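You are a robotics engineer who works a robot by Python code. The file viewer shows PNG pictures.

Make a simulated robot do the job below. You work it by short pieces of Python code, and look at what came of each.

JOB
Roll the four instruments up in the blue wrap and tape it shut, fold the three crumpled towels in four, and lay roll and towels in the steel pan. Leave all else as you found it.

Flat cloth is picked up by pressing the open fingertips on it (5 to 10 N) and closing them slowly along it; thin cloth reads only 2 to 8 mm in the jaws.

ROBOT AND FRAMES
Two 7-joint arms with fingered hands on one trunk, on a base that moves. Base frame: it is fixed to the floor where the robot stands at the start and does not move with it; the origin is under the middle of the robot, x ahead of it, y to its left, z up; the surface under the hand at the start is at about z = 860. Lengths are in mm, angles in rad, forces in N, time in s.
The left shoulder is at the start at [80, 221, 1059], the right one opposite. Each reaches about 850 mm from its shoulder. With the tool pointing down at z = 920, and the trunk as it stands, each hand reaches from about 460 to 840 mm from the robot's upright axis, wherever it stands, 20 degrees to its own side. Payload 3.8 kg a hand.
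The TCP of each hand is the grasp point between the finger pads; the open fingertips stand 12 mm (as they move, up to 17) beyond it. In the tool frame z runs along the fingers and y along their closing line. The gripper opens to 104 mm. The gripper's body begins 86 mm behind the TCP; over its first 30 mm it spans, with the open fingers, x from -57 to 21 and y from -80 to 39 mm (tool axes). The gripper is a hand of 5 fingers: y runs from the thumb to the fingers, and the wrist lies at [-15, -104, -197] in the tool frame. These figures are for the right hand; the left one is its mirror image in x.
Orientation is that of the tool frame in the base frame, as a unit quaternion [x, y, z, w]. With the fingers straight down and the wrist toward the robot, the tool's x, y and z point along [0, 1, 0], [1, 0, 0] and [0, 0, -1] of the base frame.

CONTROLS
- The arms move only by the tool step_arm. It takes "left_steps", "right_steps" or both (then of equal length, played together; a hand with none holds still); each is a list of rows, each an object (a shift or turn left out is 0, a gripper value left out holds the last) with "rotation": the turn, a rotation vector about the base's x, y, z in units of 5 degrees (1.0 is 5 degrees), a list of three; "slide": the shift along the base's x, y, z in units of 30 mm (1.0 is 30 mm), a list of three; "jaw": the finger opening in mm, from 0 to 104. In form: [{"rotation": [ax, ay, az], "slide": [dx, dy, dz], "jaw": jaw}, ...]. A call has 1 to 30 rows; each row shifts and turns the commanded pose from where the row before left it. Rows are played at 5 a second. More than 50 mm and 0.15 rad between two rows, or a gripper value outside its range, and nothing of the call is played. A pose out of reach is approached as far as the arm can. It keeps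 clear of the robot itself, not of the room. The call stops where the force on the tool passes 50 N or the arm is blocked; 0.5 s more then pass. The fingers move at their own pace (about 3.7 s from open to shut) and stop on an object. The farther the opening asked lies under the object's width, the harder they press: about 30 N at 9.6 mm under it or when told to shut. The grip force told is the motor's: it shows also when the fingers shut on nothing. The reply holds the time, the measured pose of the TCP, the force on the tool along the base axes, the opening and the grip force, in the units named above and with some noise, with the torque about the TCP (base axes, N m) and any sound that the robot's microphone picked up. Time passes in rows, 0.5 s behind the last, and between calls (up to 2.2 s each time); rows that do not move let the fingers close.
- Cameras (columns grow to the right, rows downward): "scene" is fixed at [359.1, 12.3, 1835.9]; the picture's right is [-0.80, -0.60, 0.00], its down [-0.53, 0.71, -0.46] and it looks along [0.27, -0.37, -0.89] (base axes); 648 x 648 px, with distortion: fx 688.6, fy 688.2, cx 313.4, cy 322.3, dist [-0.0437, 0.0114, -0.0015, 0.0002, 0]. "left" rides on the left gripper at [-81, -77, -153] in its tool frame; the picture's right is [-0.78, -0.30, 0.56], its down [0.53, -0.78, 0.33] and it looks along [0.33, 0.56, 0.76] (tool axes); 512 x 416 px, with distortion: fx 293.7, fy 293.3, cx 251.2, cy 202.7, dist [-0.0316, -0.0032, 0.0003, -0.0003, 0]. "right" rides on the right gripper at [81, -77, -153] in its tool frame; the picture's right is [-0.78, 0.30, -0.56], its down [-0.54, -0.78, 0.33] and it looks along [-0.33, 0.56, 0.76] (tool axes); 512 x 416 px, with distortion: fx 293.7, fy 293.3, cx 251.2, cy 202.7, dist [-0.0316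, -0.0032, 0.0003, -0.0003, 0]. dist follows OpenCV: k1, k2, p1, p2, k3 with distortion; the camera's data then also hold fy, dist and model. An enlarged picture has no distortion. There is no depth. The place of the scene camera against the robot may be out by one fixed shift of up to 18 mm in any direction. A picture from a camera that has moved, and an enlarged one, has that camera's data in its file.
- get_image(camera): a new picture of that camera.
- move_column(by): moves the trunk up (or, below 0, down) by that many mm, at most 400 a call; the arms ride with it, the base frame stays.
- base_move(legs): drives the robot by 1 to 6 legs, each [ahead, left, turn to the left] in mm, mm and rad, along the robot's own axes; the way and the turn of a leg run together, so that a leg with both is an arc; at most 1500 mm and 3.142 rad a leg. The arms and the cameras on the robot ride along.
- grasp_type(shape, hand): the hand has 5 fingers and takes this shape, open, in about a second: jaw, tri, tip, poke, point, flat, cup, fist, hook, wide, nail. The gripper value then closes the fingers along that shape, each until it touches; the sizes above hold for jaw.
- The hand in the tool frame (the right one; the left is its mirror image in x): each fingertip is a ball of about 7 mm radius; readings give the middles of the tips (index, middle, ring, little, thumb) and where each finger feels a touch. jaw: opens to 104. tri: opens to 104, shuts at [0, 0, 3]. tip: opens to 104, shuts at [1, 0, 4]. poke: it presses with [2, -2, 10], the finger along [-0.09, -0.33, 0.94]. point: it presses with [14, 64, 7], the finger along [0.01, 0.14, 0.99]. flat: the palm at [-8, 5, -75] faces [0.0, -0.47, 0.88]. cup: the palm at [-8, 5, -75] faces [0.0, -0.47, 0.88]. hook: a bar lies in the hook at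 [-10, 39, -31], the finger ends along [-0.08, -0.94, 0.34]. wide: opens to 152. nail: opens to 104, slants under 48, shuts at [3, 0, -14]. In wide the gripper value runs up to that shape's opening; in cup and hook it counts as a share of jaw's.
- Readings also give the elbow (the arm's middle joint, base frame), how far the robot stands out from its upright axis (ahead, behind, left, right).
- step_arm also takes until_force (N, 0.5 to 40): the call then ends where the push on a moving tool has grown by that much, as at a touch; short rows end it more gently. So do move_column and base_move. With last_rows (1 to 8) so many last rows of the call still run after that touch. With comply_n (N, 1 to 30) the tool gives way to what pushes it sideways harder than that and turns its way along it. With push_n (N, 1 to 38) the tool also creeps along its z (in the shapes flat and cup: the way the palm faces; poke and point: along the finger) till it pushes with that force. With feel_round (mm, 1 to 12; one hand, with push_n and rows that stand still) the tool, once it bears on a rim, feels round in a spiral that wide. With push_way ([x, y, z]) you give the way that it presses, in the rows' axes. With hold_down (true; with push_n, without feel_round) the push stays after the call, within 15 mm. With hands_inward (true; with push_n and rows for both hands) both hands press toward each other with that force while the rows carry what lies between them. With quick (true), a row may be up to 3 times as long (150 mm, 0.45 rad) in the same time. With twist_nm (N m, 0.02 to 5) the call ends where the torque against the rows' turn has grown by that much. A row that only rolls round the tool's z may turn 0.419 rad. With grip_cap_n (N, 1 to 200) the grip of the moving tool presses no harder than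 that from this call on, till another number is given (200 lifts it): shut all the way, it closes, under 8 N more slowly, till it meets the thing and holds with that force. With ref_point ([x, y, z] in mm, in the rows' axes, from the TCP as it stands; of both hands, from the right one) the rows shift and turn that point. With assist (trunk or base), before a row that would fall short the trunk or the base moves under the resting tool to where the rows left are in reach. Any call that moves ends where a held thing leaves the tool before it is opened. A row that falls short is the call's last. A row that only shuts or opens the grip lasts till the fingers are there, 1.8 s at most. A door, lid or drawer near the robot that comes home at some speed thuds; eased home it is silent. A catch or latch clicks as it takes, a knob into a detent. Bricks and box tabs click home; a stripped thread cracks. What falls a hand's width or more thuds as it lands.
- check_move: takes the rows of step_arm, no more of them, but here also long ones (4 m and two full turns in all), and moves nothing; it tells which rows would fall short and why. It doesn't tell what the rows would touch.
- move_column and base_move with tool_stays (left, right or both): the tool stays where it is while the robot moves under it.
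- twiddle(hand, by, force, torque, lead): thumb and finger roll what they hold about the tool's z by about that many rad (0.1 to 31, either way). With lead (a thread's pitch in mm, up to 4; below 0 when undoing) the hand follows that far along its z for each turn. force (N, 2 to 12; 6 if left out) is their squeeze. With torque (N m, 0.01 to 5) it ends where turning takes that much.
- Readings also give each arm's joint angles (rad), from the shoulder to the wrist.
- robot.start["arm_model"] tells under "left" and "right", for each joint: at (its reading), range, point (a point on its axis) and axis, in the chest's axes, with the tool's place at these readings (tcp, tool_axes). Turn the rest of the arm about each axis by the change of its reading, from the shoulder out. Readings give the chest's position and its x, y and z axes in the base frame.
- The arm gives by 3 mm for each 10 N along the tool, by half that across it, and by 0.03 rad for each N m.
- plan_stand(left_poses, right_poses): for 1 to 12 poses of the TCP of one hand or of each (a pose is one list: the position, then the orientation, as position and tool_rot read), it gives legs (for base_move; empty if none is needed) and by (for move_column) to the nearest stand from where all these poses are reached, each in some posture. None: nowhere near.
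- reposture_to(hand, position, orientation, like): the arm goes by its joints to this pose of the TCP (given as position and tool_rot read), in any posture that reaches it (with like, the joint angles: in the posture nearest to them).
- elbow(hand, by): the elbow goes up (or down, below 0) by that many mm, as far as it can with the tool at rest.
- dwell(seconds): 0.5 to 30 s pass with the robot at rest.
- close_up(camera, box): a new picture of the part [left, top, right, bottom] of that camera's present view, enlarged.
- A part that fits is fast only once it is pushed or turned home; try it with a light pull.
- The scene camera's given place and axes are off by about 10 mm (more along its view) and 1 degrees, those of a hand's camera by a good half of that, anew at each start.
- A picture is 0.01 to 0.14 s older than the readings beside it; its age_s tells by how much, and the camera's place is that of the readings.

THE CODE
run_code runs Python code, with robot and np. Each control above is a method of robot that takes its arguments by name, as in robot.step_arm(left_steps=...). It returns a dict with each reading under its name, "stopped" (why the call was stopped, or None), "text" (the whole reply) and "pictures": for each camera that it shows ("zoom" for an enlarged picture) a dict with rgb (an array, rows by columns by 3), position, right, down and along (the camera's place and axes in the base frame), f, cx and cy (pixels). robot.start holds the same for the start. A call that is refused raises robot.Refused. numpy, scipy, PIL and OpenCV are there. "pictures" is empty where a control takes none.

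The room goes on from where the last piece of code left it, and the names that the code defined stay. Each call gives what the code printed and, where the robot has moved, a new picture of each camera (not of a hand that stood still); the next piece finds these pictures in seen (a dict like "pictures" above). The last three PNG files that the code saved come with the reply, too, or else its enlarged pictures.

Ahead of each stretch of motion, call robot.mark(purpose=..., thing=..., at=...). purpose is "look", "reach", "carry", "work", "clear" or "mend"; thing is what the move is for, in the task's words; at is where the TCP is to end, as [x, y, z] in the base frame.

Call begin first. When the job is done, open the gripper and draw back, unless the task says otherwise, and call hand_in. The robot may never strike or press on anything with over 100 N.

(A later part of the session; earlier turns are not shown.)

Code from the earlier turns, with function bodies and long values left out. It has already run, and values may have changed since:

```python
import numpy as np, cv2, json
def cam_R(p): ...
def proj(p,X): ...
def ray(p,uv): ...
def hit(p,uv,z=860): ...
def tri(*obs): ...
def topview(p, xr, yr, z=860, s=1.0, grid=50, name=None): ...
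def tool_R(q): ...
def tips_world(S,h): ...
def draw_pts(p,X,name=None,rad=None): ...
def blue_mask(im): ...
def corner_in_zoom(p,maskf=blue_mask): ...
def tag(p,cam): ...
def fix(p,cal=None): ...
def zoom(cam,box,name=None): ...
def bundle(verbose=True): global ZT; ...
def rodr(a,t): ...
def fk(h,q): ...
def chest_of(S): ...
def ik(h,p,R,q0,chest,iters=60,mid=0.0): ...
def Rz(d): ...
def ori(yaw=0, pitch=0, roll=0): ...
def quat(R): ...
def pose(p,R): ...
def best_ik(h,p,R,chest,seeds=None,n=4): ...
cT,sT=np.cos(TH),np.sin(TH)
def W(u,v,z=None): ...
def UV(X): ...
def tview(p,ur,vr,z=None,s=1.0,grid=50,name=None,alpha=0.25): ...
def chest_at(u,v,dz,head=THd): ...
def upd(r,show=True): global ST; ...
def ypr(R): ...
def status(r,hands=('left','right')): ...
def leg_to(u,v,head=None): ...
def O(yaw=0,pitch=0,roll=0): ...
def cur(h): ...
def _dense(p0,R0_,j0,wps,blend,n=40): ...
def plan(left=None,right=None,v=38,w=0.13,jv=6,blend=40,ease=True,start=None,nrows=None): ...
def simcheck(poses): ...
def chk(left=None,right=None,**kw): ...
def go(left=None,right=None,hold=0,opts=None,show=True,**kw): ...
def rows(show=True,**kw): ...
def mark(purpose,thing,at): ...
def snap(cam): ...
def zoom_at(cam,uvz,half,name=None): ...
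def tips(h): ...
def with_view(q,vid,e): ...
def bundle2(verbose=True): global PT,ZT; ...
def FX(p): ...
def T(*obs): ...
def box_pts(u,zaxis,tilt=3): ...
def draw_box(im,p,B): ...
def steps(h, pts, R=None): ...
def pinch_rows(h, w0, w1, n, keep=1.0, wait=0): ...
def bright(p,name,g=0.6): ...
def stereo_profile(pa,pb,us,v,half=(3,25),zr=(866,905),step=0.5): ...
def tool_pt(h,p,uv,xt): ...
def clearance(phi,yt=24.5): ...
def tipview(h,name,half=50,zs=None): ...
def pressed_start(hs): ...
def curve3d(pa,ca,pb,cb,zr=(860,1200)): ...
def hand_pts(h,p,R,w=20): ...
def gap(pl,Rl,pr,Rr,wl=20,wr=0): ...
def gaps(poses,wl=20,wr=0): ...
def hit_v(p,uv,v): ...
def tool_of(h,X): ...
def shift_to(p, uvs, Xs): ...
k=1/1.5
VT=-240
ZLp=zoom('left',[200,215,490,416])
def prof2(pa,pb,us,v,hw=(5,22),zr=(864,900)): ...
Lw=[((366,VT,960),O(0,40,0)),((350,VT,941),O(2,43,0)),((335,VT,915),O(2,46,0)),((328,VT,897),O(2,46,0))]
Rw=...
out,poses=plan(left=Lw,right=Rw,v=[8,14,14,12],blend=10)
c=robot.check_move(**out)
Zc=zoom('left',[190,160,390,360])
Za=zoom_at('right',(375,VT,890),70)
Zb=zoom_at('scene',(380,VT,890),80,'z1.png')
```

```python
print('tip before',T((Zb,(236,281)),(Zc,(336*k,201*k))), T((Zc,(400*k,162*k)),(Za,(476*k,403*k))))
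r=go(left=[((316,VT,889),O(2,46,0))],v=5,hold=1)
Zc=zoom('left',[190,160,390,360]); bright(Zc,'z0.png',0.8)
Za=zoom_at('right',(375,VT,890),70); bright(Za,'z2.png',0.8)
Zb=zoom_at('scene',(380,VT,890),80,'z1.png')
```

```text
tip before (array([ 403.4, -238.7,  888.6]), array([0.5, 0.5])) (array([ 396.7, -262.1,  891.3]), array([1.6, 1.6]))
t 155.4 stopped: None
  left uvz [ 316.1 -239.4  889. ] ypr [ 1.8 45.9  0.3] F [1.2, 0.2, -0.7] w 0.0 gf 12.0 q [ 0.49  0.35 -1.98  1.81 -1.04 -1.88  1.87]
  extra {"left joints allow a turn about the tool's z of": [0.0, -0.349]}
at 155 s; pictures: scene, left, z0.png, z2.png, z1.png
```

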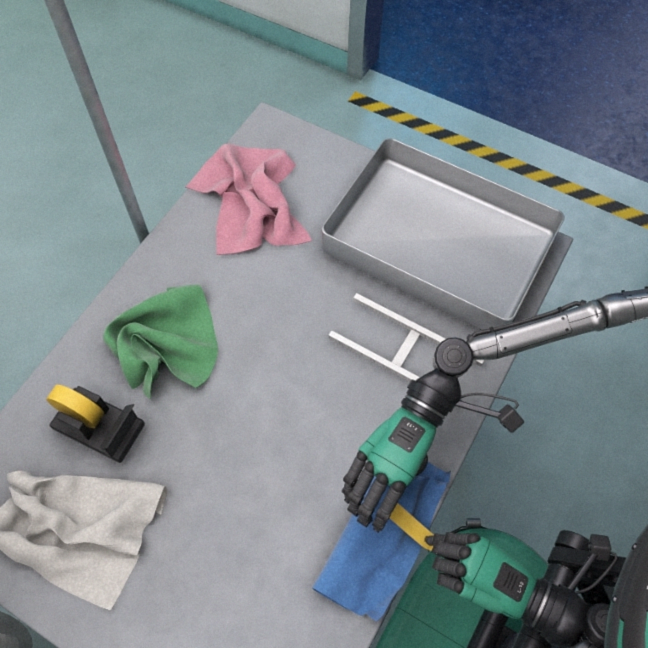

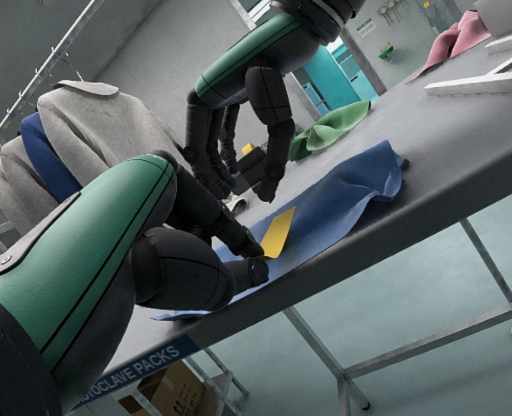

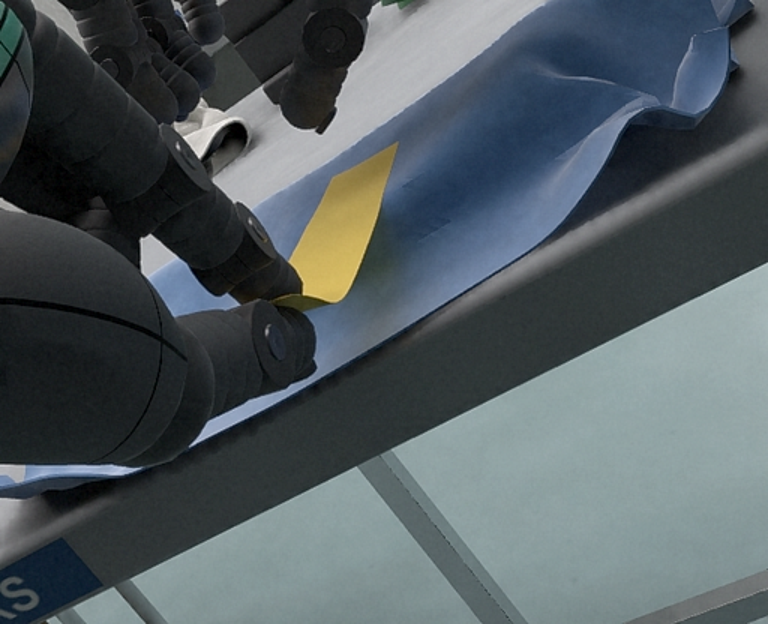

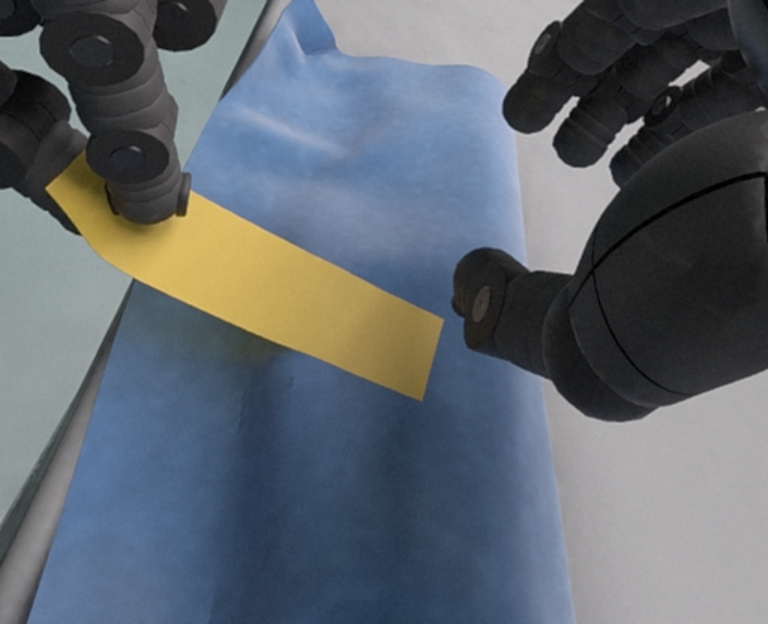

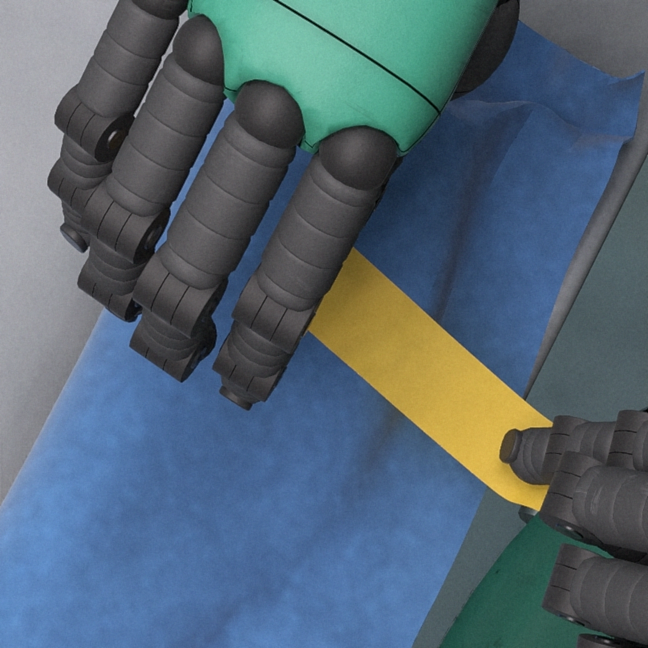

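```python
a=T((Zc,(332*k,177*k)),(Za,(443*k,320*k))); b=T((Zc,(398*k,142*k)),(Za,(423*k,401*k))); print(a,b)
c0=(UV(hit(fix(Za),(443*k,320*k),888))+UV(hit(fix(Za),(423*k,401*k),888)))/2; print(c0)
th=tips('right')[4]; p=UV(cur('right')[0]); d=np.array([c0[0]-5-th[0],c0[1]+2-th[1],0]); print(d)
mark('work','tape (press it onto the tail)',p+d+[0,0,-17])
pts=[(p+d*.6+[0,0,-3],None),(p+d+[0,0,-8],None)]+[(p+d+[0,0,-z],None) for z in (12,15,18,21,24,27,30)]
r=rows(right_steps=steps('right',pts),until_force=3.5); print(tips('right'))
Zc=zoom('left',[190,160,390,360]); bright(Zc,'z0.png',0.8)
Za=zoom_at('right',(365,VT,885),70); bright(Za,'z2.png',0.8)
```

```text
(array([ 388.9, -240.7,  888.8]), array([2., 2.])) (array([ 385.4, -263.1,  887.8]), array([1.9, 1.9]))
[ 387.82123362 -248.89579871  888.        ]
[-5.37876638 -1.59579871  0.        ]
t 157.9 stopped: stopped in row 9 (right hand): the force on the tool changed by as much as was asked; the commanded pose now lies on the row's line, as far along as the tool got
  right uvz [ 385.2 -229.5  901. ] ypr [83.8 33.6  6.1] F [-0.7, -0.3, 2.3] w 31.2 gf 0.1 q [ 0.32  0.74 -0.92  1.71  2.04 -0.76 -1.46]
  extra {"right joints allow a turn about the tool's z of": [0.524, -2.443], 'stopped in row 9 (right hand)': "the force on the tool changed by as much as was asked; the commanded pose now lies on the row's line, as far along as the tool got"}
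[[ 380.9 -208.7  910.8]
 [ 397.7 -209.3  909.1]
 [ 413.1 -212.2  911.7]
 [ 431.  -218.3  920.8]
 [ 383.  -246.4  886.2]]
at 158 s; pictures: scene, right, z0.png, z2.png
```

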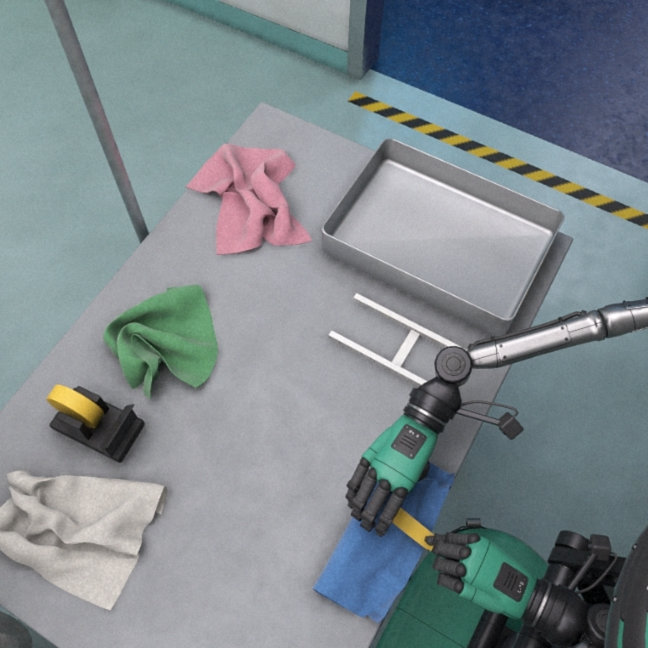

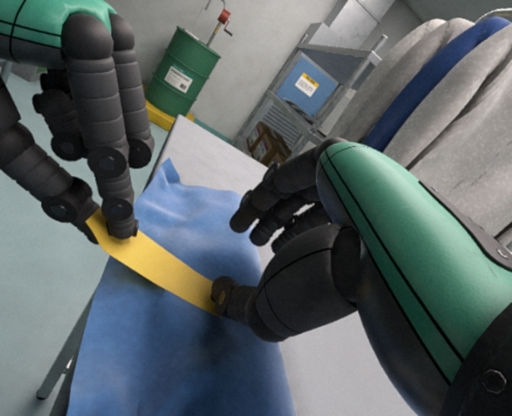

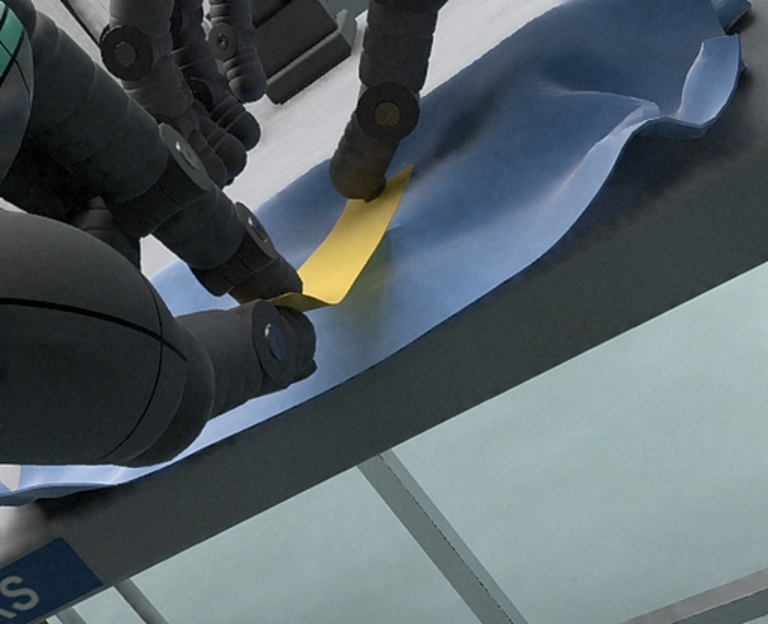

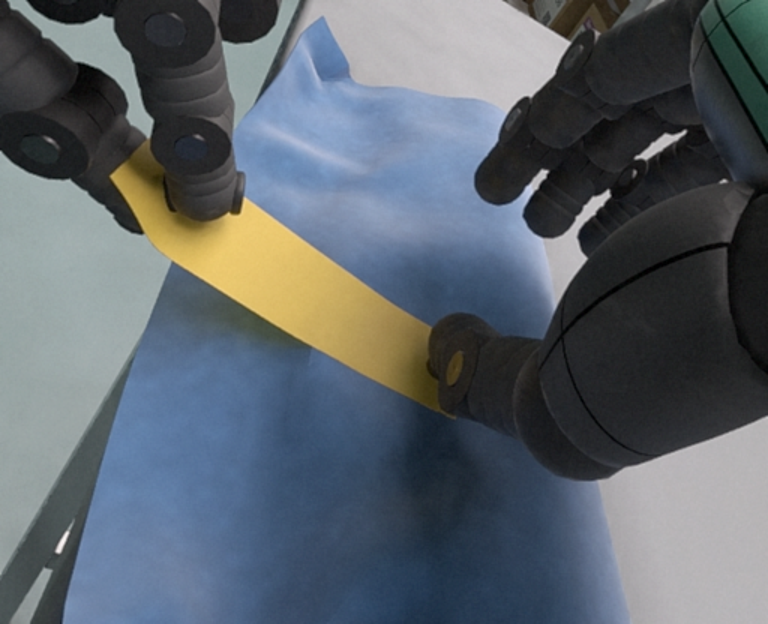

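```python
Zb=zoom_at('scene',(370,VT,880),130,'z1.png')
tview(Zb,(280,480),(-380,-80),z=868,s=2.5,grid=20,name='t0.png')
for uv in [(172,262),(140,345),(100,470),(240,140)]: print(UV(hit(fix(Za),(uv[0]*k,uv[1]*k),867)).round(1))
print('tape end',T((Zc,(256*k,297*k)),(Za,(112*k,175*k))),'bend',T((Zc,(338*k,303*k)),(Za,(160*k,252*k))),'tip',T((Zc,(412*k,163*k)),(Za,(452*k,417*k))))
```

```text
[ 319.1 -233.3  867. ]
[ 320.7 -257.8  867. ]
[ 323.6 -284.6  867. ]
[ 320.9 -176.5  867. ]
tape end (array([ 301.3, -248. ,  895.7]), array([0.8, 0.8])) bend (array([ 315.5, -252.4,  883.2]), array([1.9, 1.9])) tip (array([ 383.3, -263.6,  881.4]), array([1.8, 1.8]))
at 158 s; pictures: z1.png, t0.png
```

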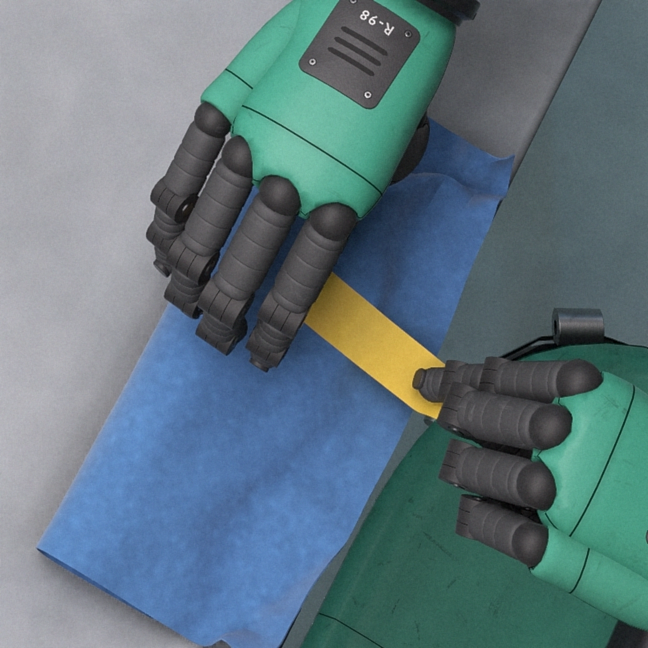

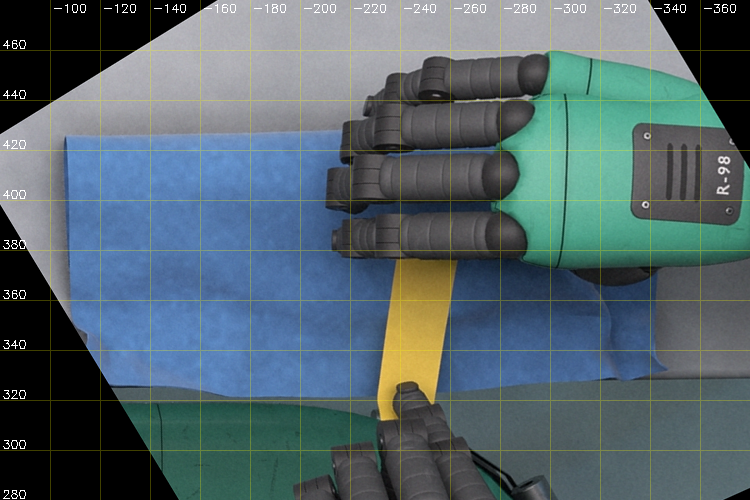

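```python
Lw=[((313,VT,870),O(2,46,0))]
Lw2=[((310,VT,872),O(2,46,0),16),((292,VT+3,890),O(0,40,0),24),((305,-195,935),O(-15,25,0),26),((380,-90,985),O(-35,8,0),26)]
out,poses=plan(left=Lw+Lw2,v=15,blend=5); c=robot.check_move(**out); print(c['text']); print(gaps(poses,20,30))
if 'every row' in c['text']:
    mark('work','tape (lay it on the tail)',(313,VT,870))
    r=go(left=Lw,v=5,hold=1)
    Za=zoom_at('right',(350,VT,875),70); bright(Za,'z0.png',0.8)
    mark('clear','tape',(292,VT+3,890))
    r=go(left=Lw2[:2],v=7,jv=5.6,blend=4,hold=1)
    Zc=zoom('left',[190,160,390,360]); bright(Zc,'z1.png',0.8)
    Za=zoom_at('right',(350,VT,875),70); bright(Za,'z2.png',0.8)
```

```text
left hand would fall short: row 7, 8, 9, 10, 11 (row 7: the arm would meet the robot's body; short by 14.0 mm and 0.087 rad; another posture of the arm reaches the last pose; with assist the robot looks for a place from which the rows are in reach)
left fingertips at the last pose, as now bent (base frame): [[391.0, -61.0, 981.0], [382.0, -44.0, 1044.0], [388.0, -29.0, 1049.0], [392.0, -17.0, 1054.0], [381.0, -54.0, 980.0]]
[35, 37, 40, 41, 42, 49, 56, 52, 48, 45, 43, 39, 35, 35, 38, 45, 53, 62, 73, 85, 91]
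at 158 s; pictures: scene
```

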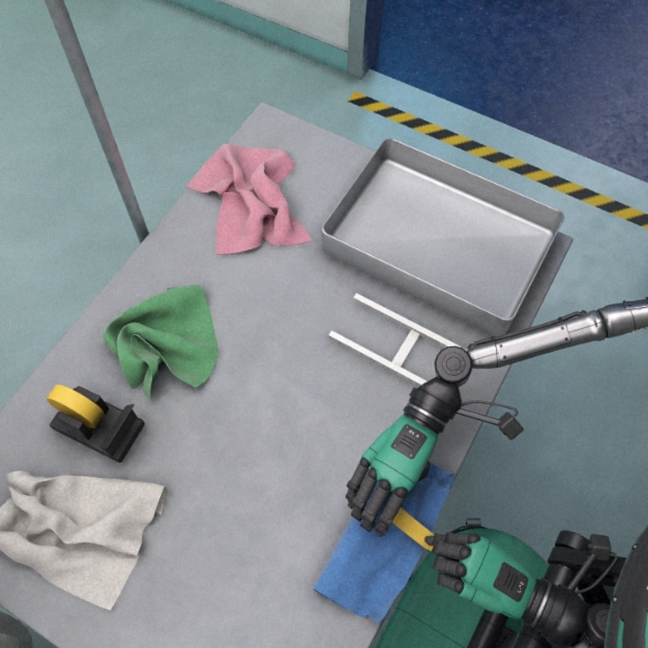

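```python
Lw2=[((313,VT,873),O(1,44,0),18),((314,VT+40,880),O(-8,38,0),22),((335,-150,935),O(-25,20,0),26),((390,-70,985),O(-40,6,0),26)]
out,poses=plan(left=Lw+Lw2,v=15,blend=5); c=robot.check_move(**out); print(c['text']); print(gaps(poses,20,30))
if 'every row' in c['text']:
    mark('work','tape (lay it on the tail)',(313,VT,870))
    r=go(left=Lw,v=5,hold=1)
    Za=zoom_at('right',(350,VT,875),70); bright(Za,'z0.png',0.8)
    mark('clear','tape',(314,VT+40,880))
    r=go(left=Lw2[:2],v=9,jv=5.6,blend=4,hold=1)
    Zc=zoom('left',[190,160,390,360]); bright(Zc,'z1.png',0.8)
    Za=zoom_at('right',(350,VT,875),70); bright(Za,'z2.png',0.8)
```

```text
left hand would fall short: row 7, 8, 9, 10, 11, 12, 13, 14, 15, 16, 17, 18, 19, 20, 21 (row 7: the arm would meet the robot's body; short by 14.0 mm and 0.07 rad; another posture of the arm reaches the last pose; with assist the robot looks for a place from which the rows are in reach)
left fingertips at the last pose, as now bent (base frame): [[398.0, -40.0, 981.0], [393.0, -24.0, 1044.0], [400.0, -9.0, 1050.0], [405.0, 2.0, 1054.0], [389.0, -32.0, 981.0]]
[35, 37, 39, 39, 39, 39, 37, 36, 33, 30, 28, 28, 31, 37, 43, 50, 59, 69, 80, 92, 104, 110]
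at 158 s; pictures: scene
```

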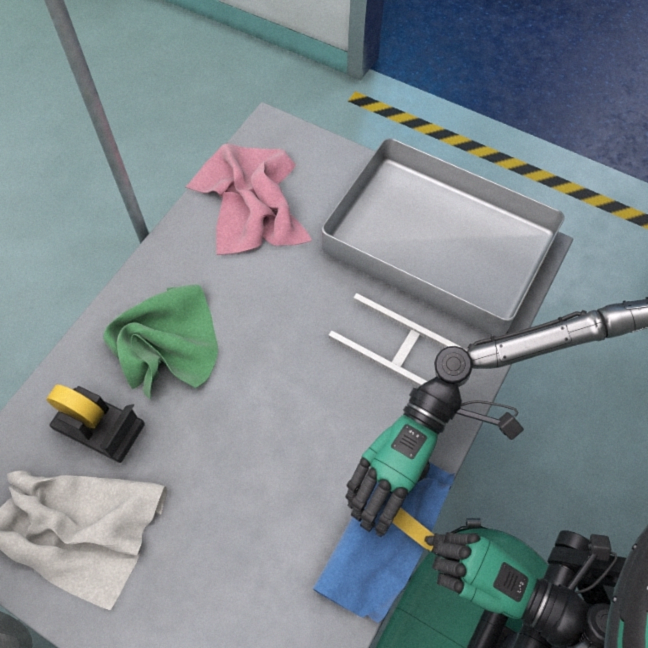

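```python
for name,L in [('A',[((313,VT,870),O(2,38,0)),((312,VT,873),O(2,34,0),18),((310,VT+38,884),O(0,26,0),22),((340,-140,935),O(-20,12,0),26),((390,-70,985),O(-40,6,0),26)]),
               ('B',[((313,VT,870),O(2,42,0)),((313,VT,874),O(2,40,0),18),((306,VT+10,905),O(0,28,0),24),((335,-150,945),O(-20,12,0),26),((390,-70,985),O(-40,6,0),26)])]:
    out,poses=plan(left=L,v=12,blend=5); c=robot.check_move(**out); print(name,c['text'].split('\n')[0]); print(gaps(poses,20,30))
```

```text
A every row is in reach
[35, 36, 38, 37, 36, 35, 34, 32, 30, 28, 25, 23, 22, 24, 28, 33, 40, 47, 54, 61, 69, 78, 87, 96, 105, 110]
B left hand would fall short: row 7, 8, 9, 10 (row 7: the arm would meet the robot's body; short by 6.0 mm and 0.035 rad; another posture of the arm reaches the last pose; with assist the robot looks for a place from which the rows are in reach)
[35, 37, 38, 39, 38, 38, 38, 38, 36, 30, 27, 24, 22, 23, 27, 33, 38, 44, 51, 58, 67, 76, 85, 95, 105, 110]
at 158 s; pictures: scene
```

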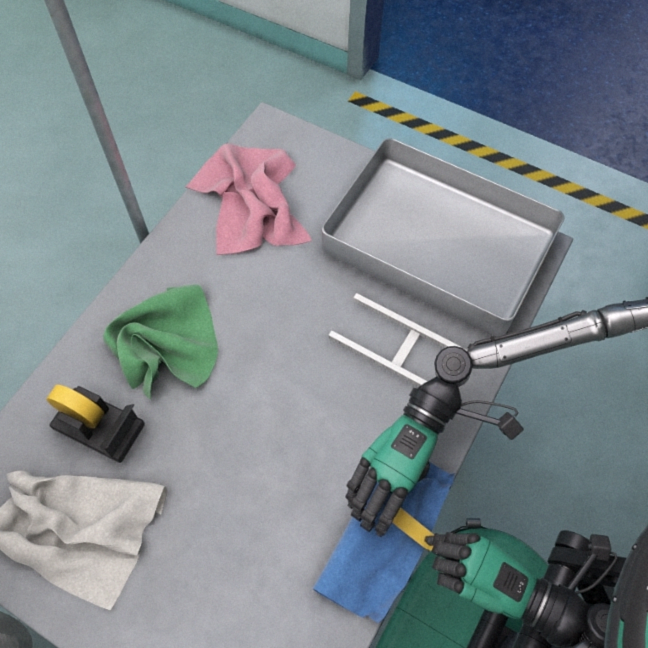

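```python
mark('work','tape (lay it on the tail)',(311,VT,871))
r=go(left=[((311,VT,871),O(2,38,0))],v=5,hold=1)
Za=zoom_at('right',(350,VT,875),70); bright(Za,'z0.png',0.8)
mark('clear','tape',(310,VT+38,884))
r=go(left=[((311,VT,874),O(2,34,0),18),((310,VT+38,884),O(0,26,0),22)],v=9,jv=5.6,blend=4,hold=1)
Zc=zoom('left',[190,160,390,360]); bright(Zc,'z1.png',0.8)
Za=zoom_at('right',(350,VT,875),70); bright(Za,'z2.png',0.8)
```

```text
t 159.5 stopped: None
  left uvz [ 312.5 -240.5  871.5] ypr [ 2.  38.3 -0.1] F [5.0, 0.2, 0.3] w 0.0 gf 12.0 q [ 0.38  0.4  -1.84  1.84 -1.01 -1.75  1.82]
  extra {"left joints allow a turn about the tool's z of": [0.349, -0.349]}
t 162.1 stopped: None
  left uvz [ 308.5 -201.8  883.6] ypr [ 0.  25.6  0.1] F [0.3, 0.2, -0.3] w 23.0 gf 0.1 q [ 0.41  0.6  -1.77  2.12 -0.8  -1.65  1.72]
  extra {"left joints allow a turn about the tool's z of": [2.443, -1.222]}
at 162 s; pictures: scene, left, z0.png, z1.png, z2.png
```

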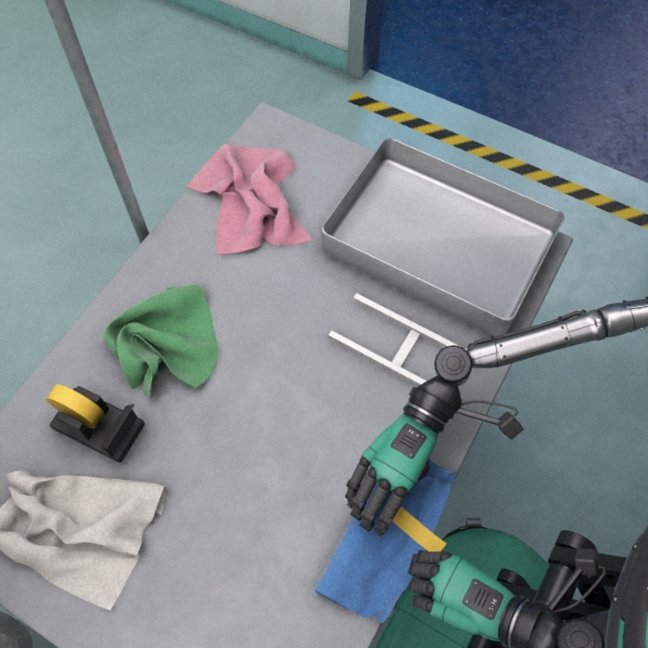

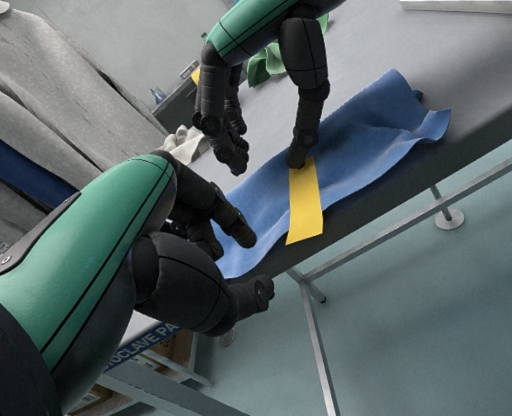

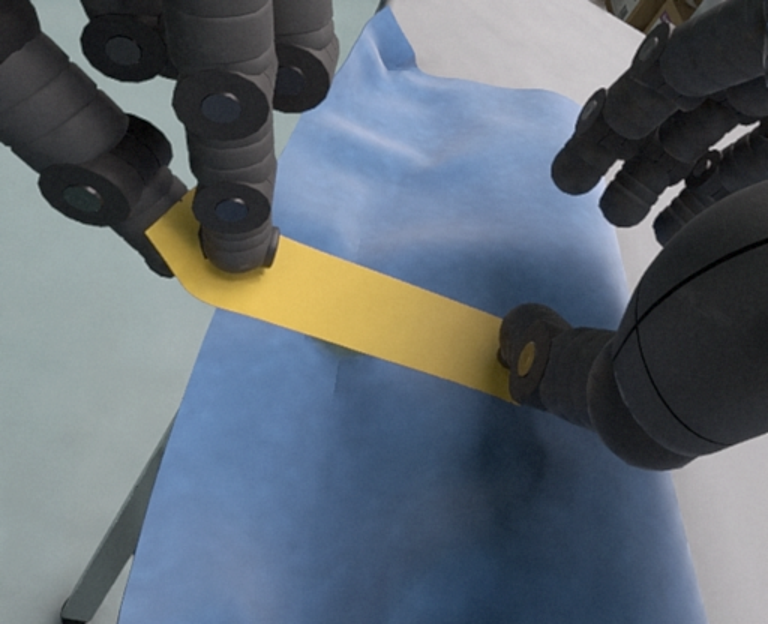

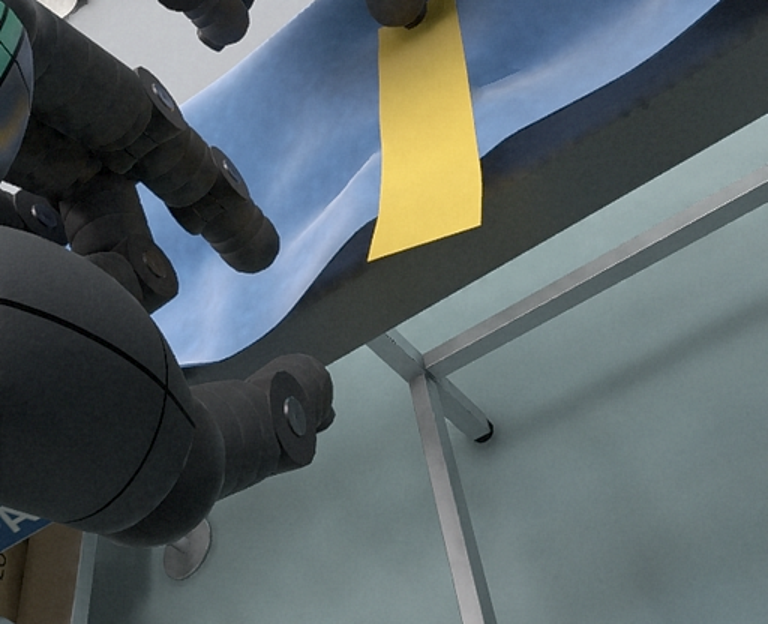

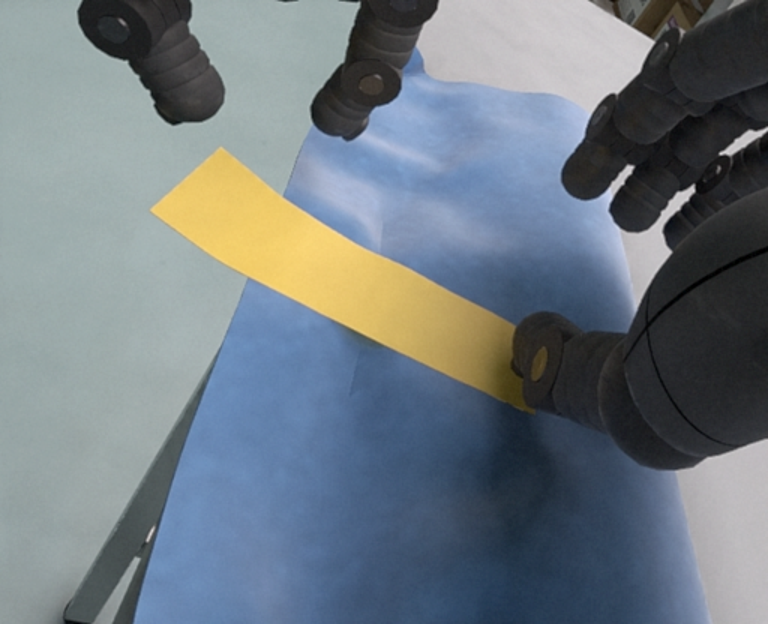

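```python
Lw=[((335,-150,930),O(-22,16,0),26),((385,-85,945),O(-50,20,0),26),((410,-55,930),O(-65,25,0),26),((420,-45,920),O(-72,28,0),26)]
Rw=[((386,-231,925),O(80,30,6),40),((395,-242,935),O(45,14,3),58),((401,-250,915),O(5,3,3),64),((401,-250,895),O(0,2,3),64)]
out,poses=plan(left=Lw,right=Rw,v=[20,25,20,10],blend=15); c=robot.check_move(**out); print(c['text']); print(gaps(poses,26,60))
if 'every row' in c['text']:
    mark('reach','blue wrap (the roll, to wind the taped tail under it)',(401,-250,878))
    r=go(left=Lw,right=Rw,v=[20,25,20,10],blend=15,hold=1); print(tips('right'))
    Za=zoom('right',[90,130,330,380]); bright(Za,'z0.png',0.8)
    Zb=zoom_at('scene',(380,VT,880),135); tview(Zb,(280,480),(-380,-80),z=872,s=2.5,grid=20,name='t0.png')
```

```text
every row is in reach
left fingertips at the last pose, as now bent (base frame): [[429.0, -24.0, 925.0], [421.0, 18.0, 960.0], [433.0, 31.0, 965.0], [441.0, 39.0, 971.0], [416.0, 6.0, 909.0]]
right fingertips at the last pose, as now bent (base frame): [[442.0, -206.0, 890.0], [443.0, -223.0, 889.0], [446.0, -239.0, 892.0], [448.0, -255.0, 904.0], [397.0, -216.0, 889.0]]
[32, 28, 21, 17, 20, 28, 37, 47, 58, 71, 83, 94, 105, 117, 129, 136, 138, 140, 140]
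t 166.5 stopped: None
  left uvz [419.9 -44.9 920.2] ypr [-72.  28.  -0.] F [0.6, -0.2, -0.7] w 27.7 gf 0.0 q [ 0.9   1.3  -1.61  1.8  -0.22  0.57  1.07]
  right uvz [ 400.4 -249.4  892.8] ypr [0.  2.2 3.2] F [0.0, 0.0, -0.1] w 61.6 gf 0.0 q [-0.04  0.32 -0.8   2.1  -0.3  -1.34  0.9 ]
  extra {"left joints allow a turn about the tool's z of": [4.189, -0.524], "right joints allow a turn about the tool's z of": [0.524, -4.538]}
[[ 439.  -243.1  890.7]
 [ 438.1 -260.1  889.5]
 [ 439.9 -277.4  892.9]
 [ 441.4 -292.5  904.7]
 [ 361.1 -249.4  887.8]]
at 166 s; pictures: scene, right, left, z0.png, t0.png
```

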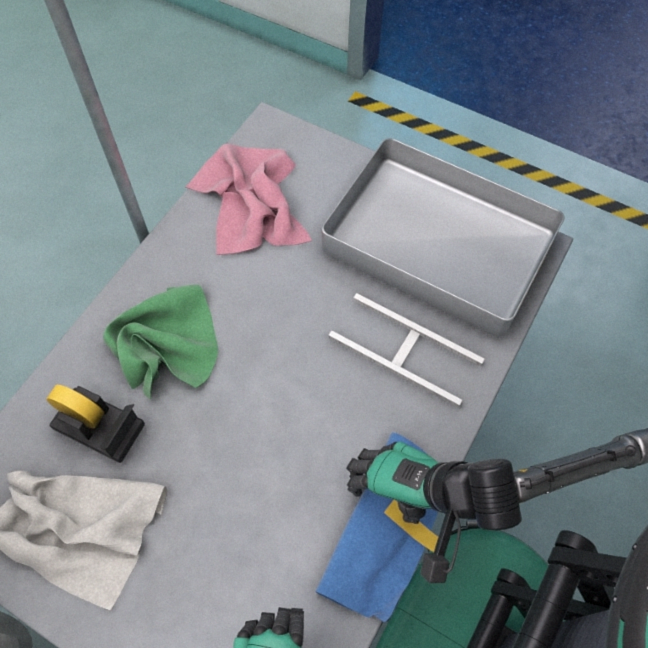

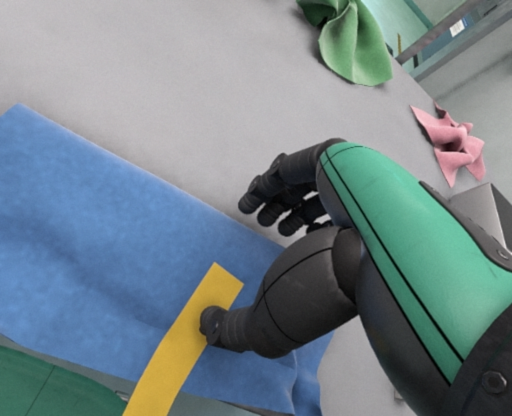

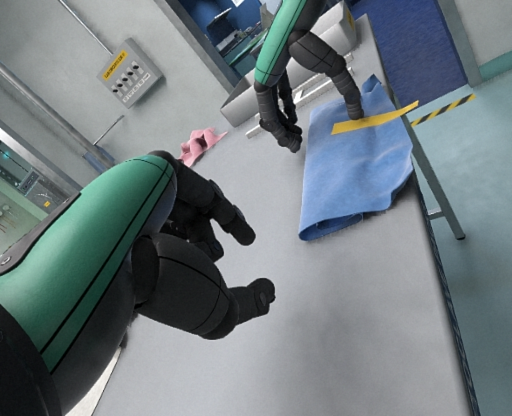

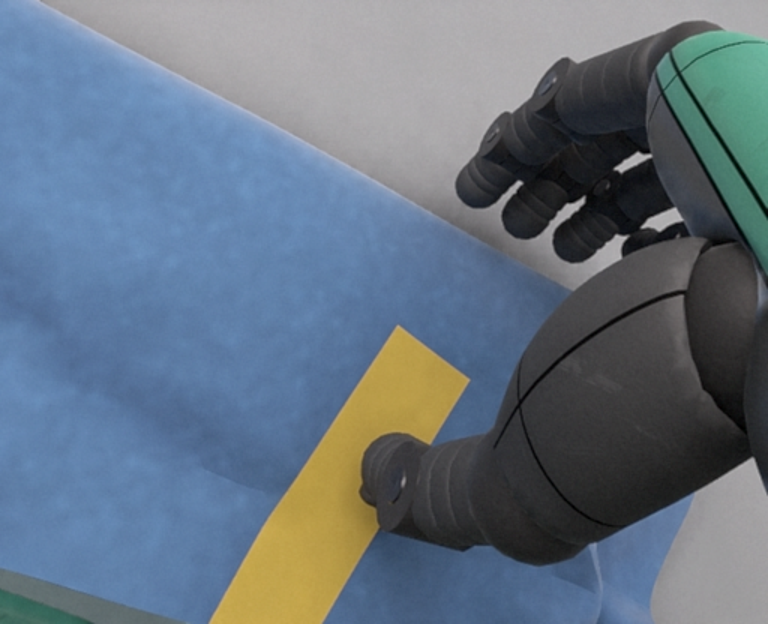

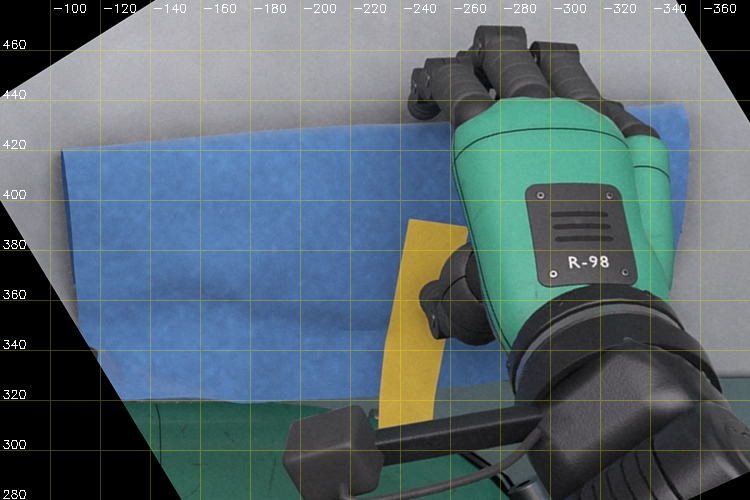

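```python
Rg=O(-4,1,3)
r=rows(right_steps=steps('right',[((403,-249,890),67),((403,-249,885),None),((403,-249,882),None),((403,-249,880),None),((403,-249,878.5),None),((403,-249,877),None),((403,-249,875.5),None)],Rg),until_force=2.5); print(tips('right'))
r=rows(right_steps=pinch_rows('right',66,36,6,keep=-0.4)+[{},{}],grip_cap_n=18); print(tips('right'))
Za=zoom('right',[90,130,330,380]); bright(Za,'z0.png',0.8)
Zc=zoom('left',[250,50,450,260]); bright(Zc,'z1.png',0.8)
```

```text
t 168.5 stopped: stopped in row 7 (right hand): the force on the tool changed by as much as was asked; the commanded pose now lies on the row's line, as far along as the tool got
  right uvz [ 403.1 -249.1  878.3] ypr [-4.   0.9  2.8] F [0.1, -0.2, 1.0] w 65.5 gf 0.0 q [-0.04  0.28 -0.8   2.03 -0.34 -1.35  0.94]
  extra {'right_touch': [None, [-15.1, 40.0, 11.4], None, None, None], "right joints allow a turn about the tool's z of": [0.524, -4.538], 'stopped in row 7 (right hand)': "the force on the tool changed by as much as was asked; the commanded pose now lies on the row's line, as far along as the tool got"}
[[ 443.4 -245.3  875.1]
 [ 442.6 -263.   873.8]
 [ 442.5 -279.5  877.8]
 [ 442.9 -295.   889.8]
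 [ 361.1 -246.3  874.4]]
t 171.2 stopped: None
  right uvz [ 397.3 -248.7  878.7] ypr [-4.   1.   2.7] F [0.7, 0.2, 0.9] w 44.9 gf 17.3 q [-0.05  0.29 -0.8   2.05 -0.35 -1.35  0.95]
  extra {'left_mean force': [0.6, -0.14, -0.64], 'right_mean force': [0.55, 0.14, 0.73], 'right_touch': [[5.4, 25.8, 4.1], None, [-27.1, 24.7, -0.1], None, [-1.0, -22.7, 3.5]], "right joints allow a turn about the tool's z of": [0.524, -4.538]}
[[ 429.6 -245.   875.5]
 [ 429.3 -261.1  874.9]
 [ 425.4 -278.2  878.8]
 [ 421.6 -294.3  889.2]
 [ 368.4 -245.8  875.5]]
at 171 s; pictures: scene, right, z0.png, z1.png
```

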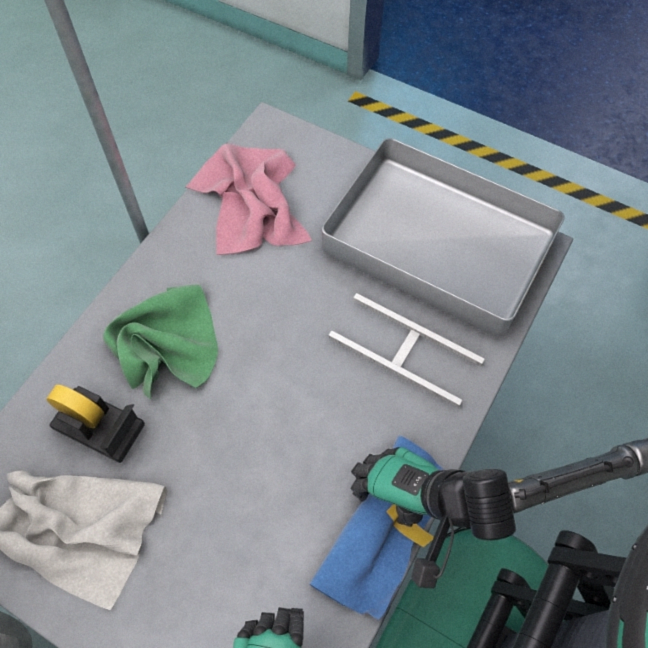

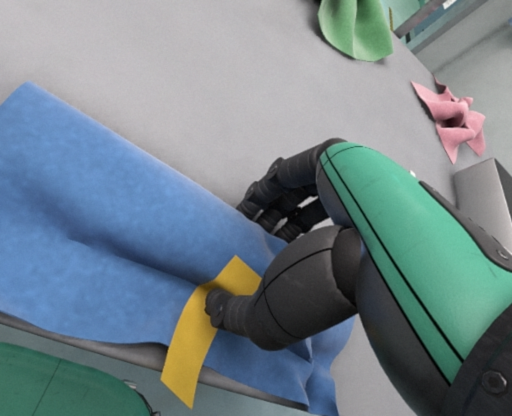

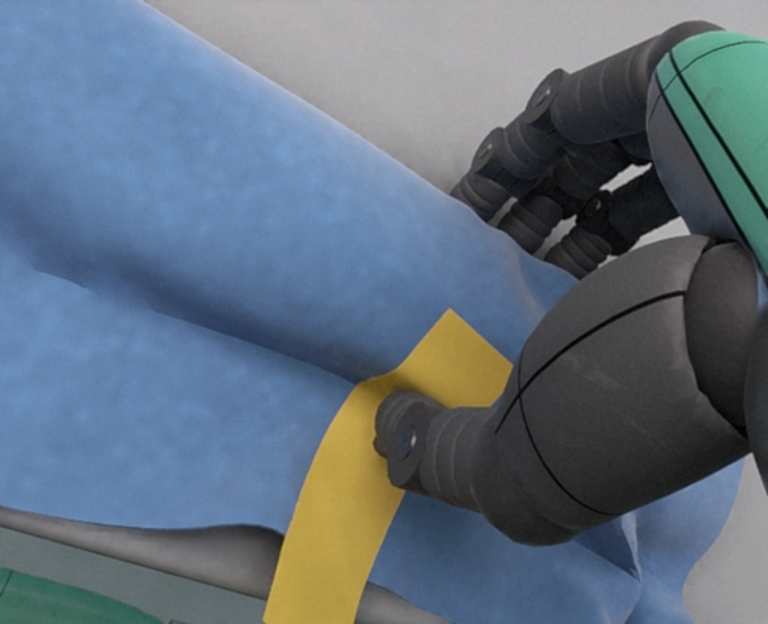

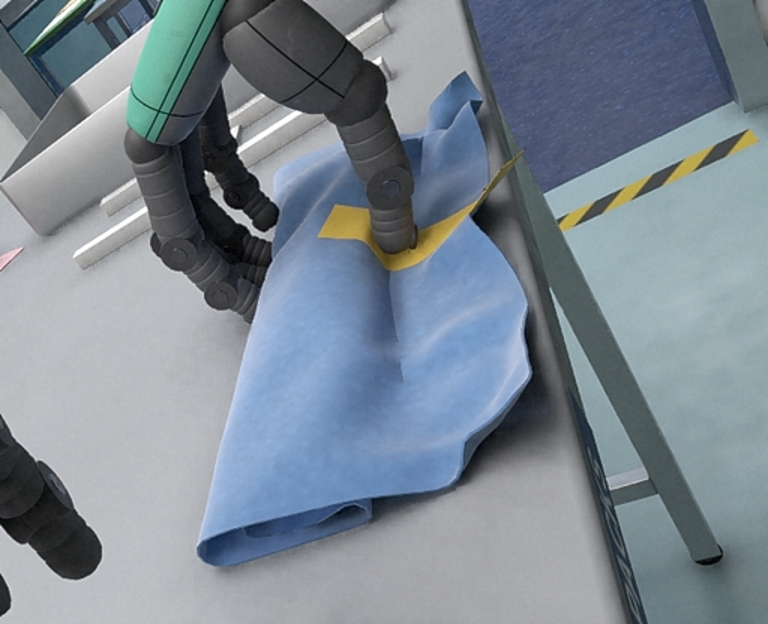

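```python
Rw=[((399,-249,900),O(-4,2,3)),((440,-247,945),O(-2,18,3)),((480,-245,965),O(0,35,3))]
out,poses=plan(right=Rw,v=[7,15,15],blend=15); c=robot.check_move(**out); print(c['text'].split('\n')[0])
mark('work','blue wrap (wind the taped tail under the roll)',(480,-245,965))
r=go(right=Rw,v=[7,15,15],w=0.1,blend=15,hold=1); print(tips('right'))
Za=zoom('right',[60,130,330,416]); bright(Za,'z0.png',0.8)
Zc=zoom_at('left',(460,-230,940),110); bright(Zc,'z1.png',0.8)
```

```text
every row is in reach
t 175.3 stopped: stopped in row 7 (right hand): the held thing left the tool; the commanded pose is now the measured one
  right uvz [ 419.3 -247.5  921.9] ypr [-3.1  9.9  3.3] F [0.4, -0.4, -0.5] w 35.9 gf 0.1 q [-0.04  0.3  -0.82  2.13 -0.45 -1.32  0.96]
  extra {"right joints allow a turn about the tool's z of": [0.524, -4.887], 'stopped in row 7 (right hand)': 'the held thing left the tool; the commanded pose is now the measured one'}
[[ 444.3 -242.2  922.9]
 [ 444.1 -259.8  921.4]
 [ 442.1 -276.   924.9]
 [ 443.  -291.3  936. ]
 [ 395.4 -245.   914.1]]
at 175 s; pictures: scene, right, z0.png, z1.png
```

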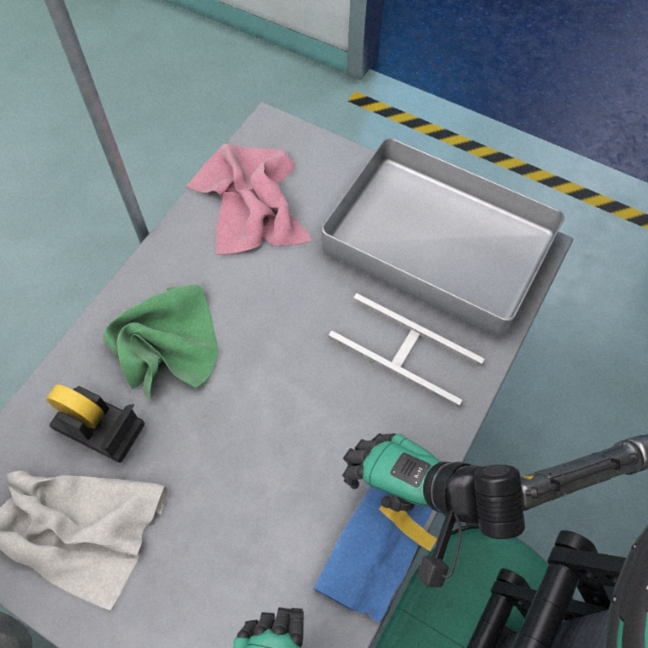

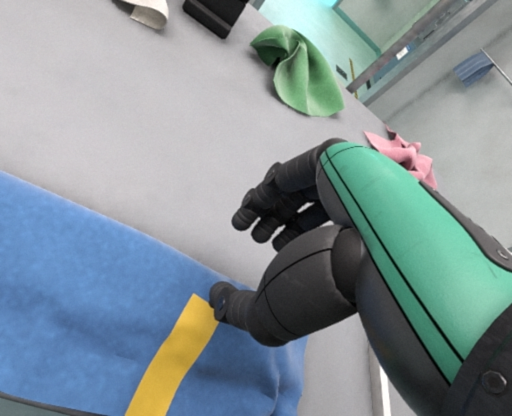

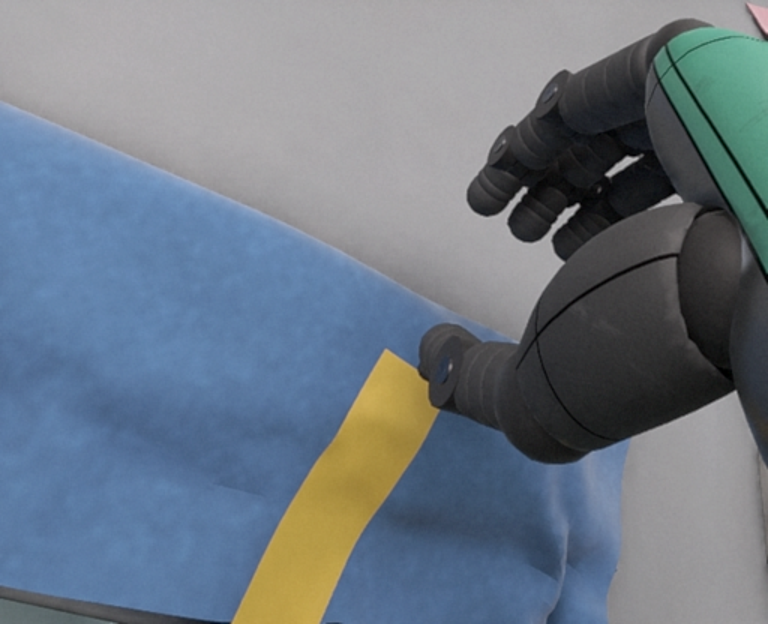

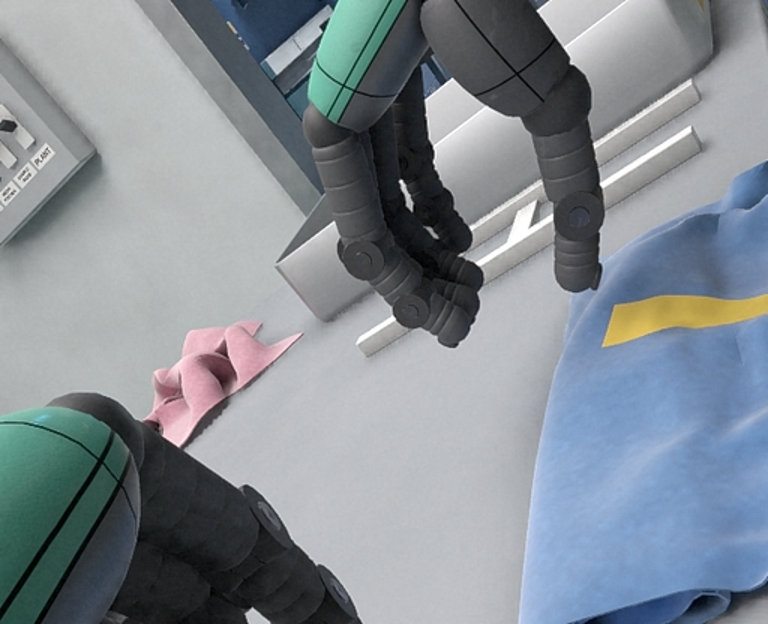

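```python
Zb=zoom_at('scene',(380,VT,880),135,'z2.png'); tview(Zb,(280,480),(-380,-80),z=875,s=2.5,grid=20,name='t0.png')
Zc=zoom('left',[250,50,450,260]); bright(Zc,'z1.png',0.8)
```

```text
at 175 s; pictures: z2.png, t0.png, z1.png
```

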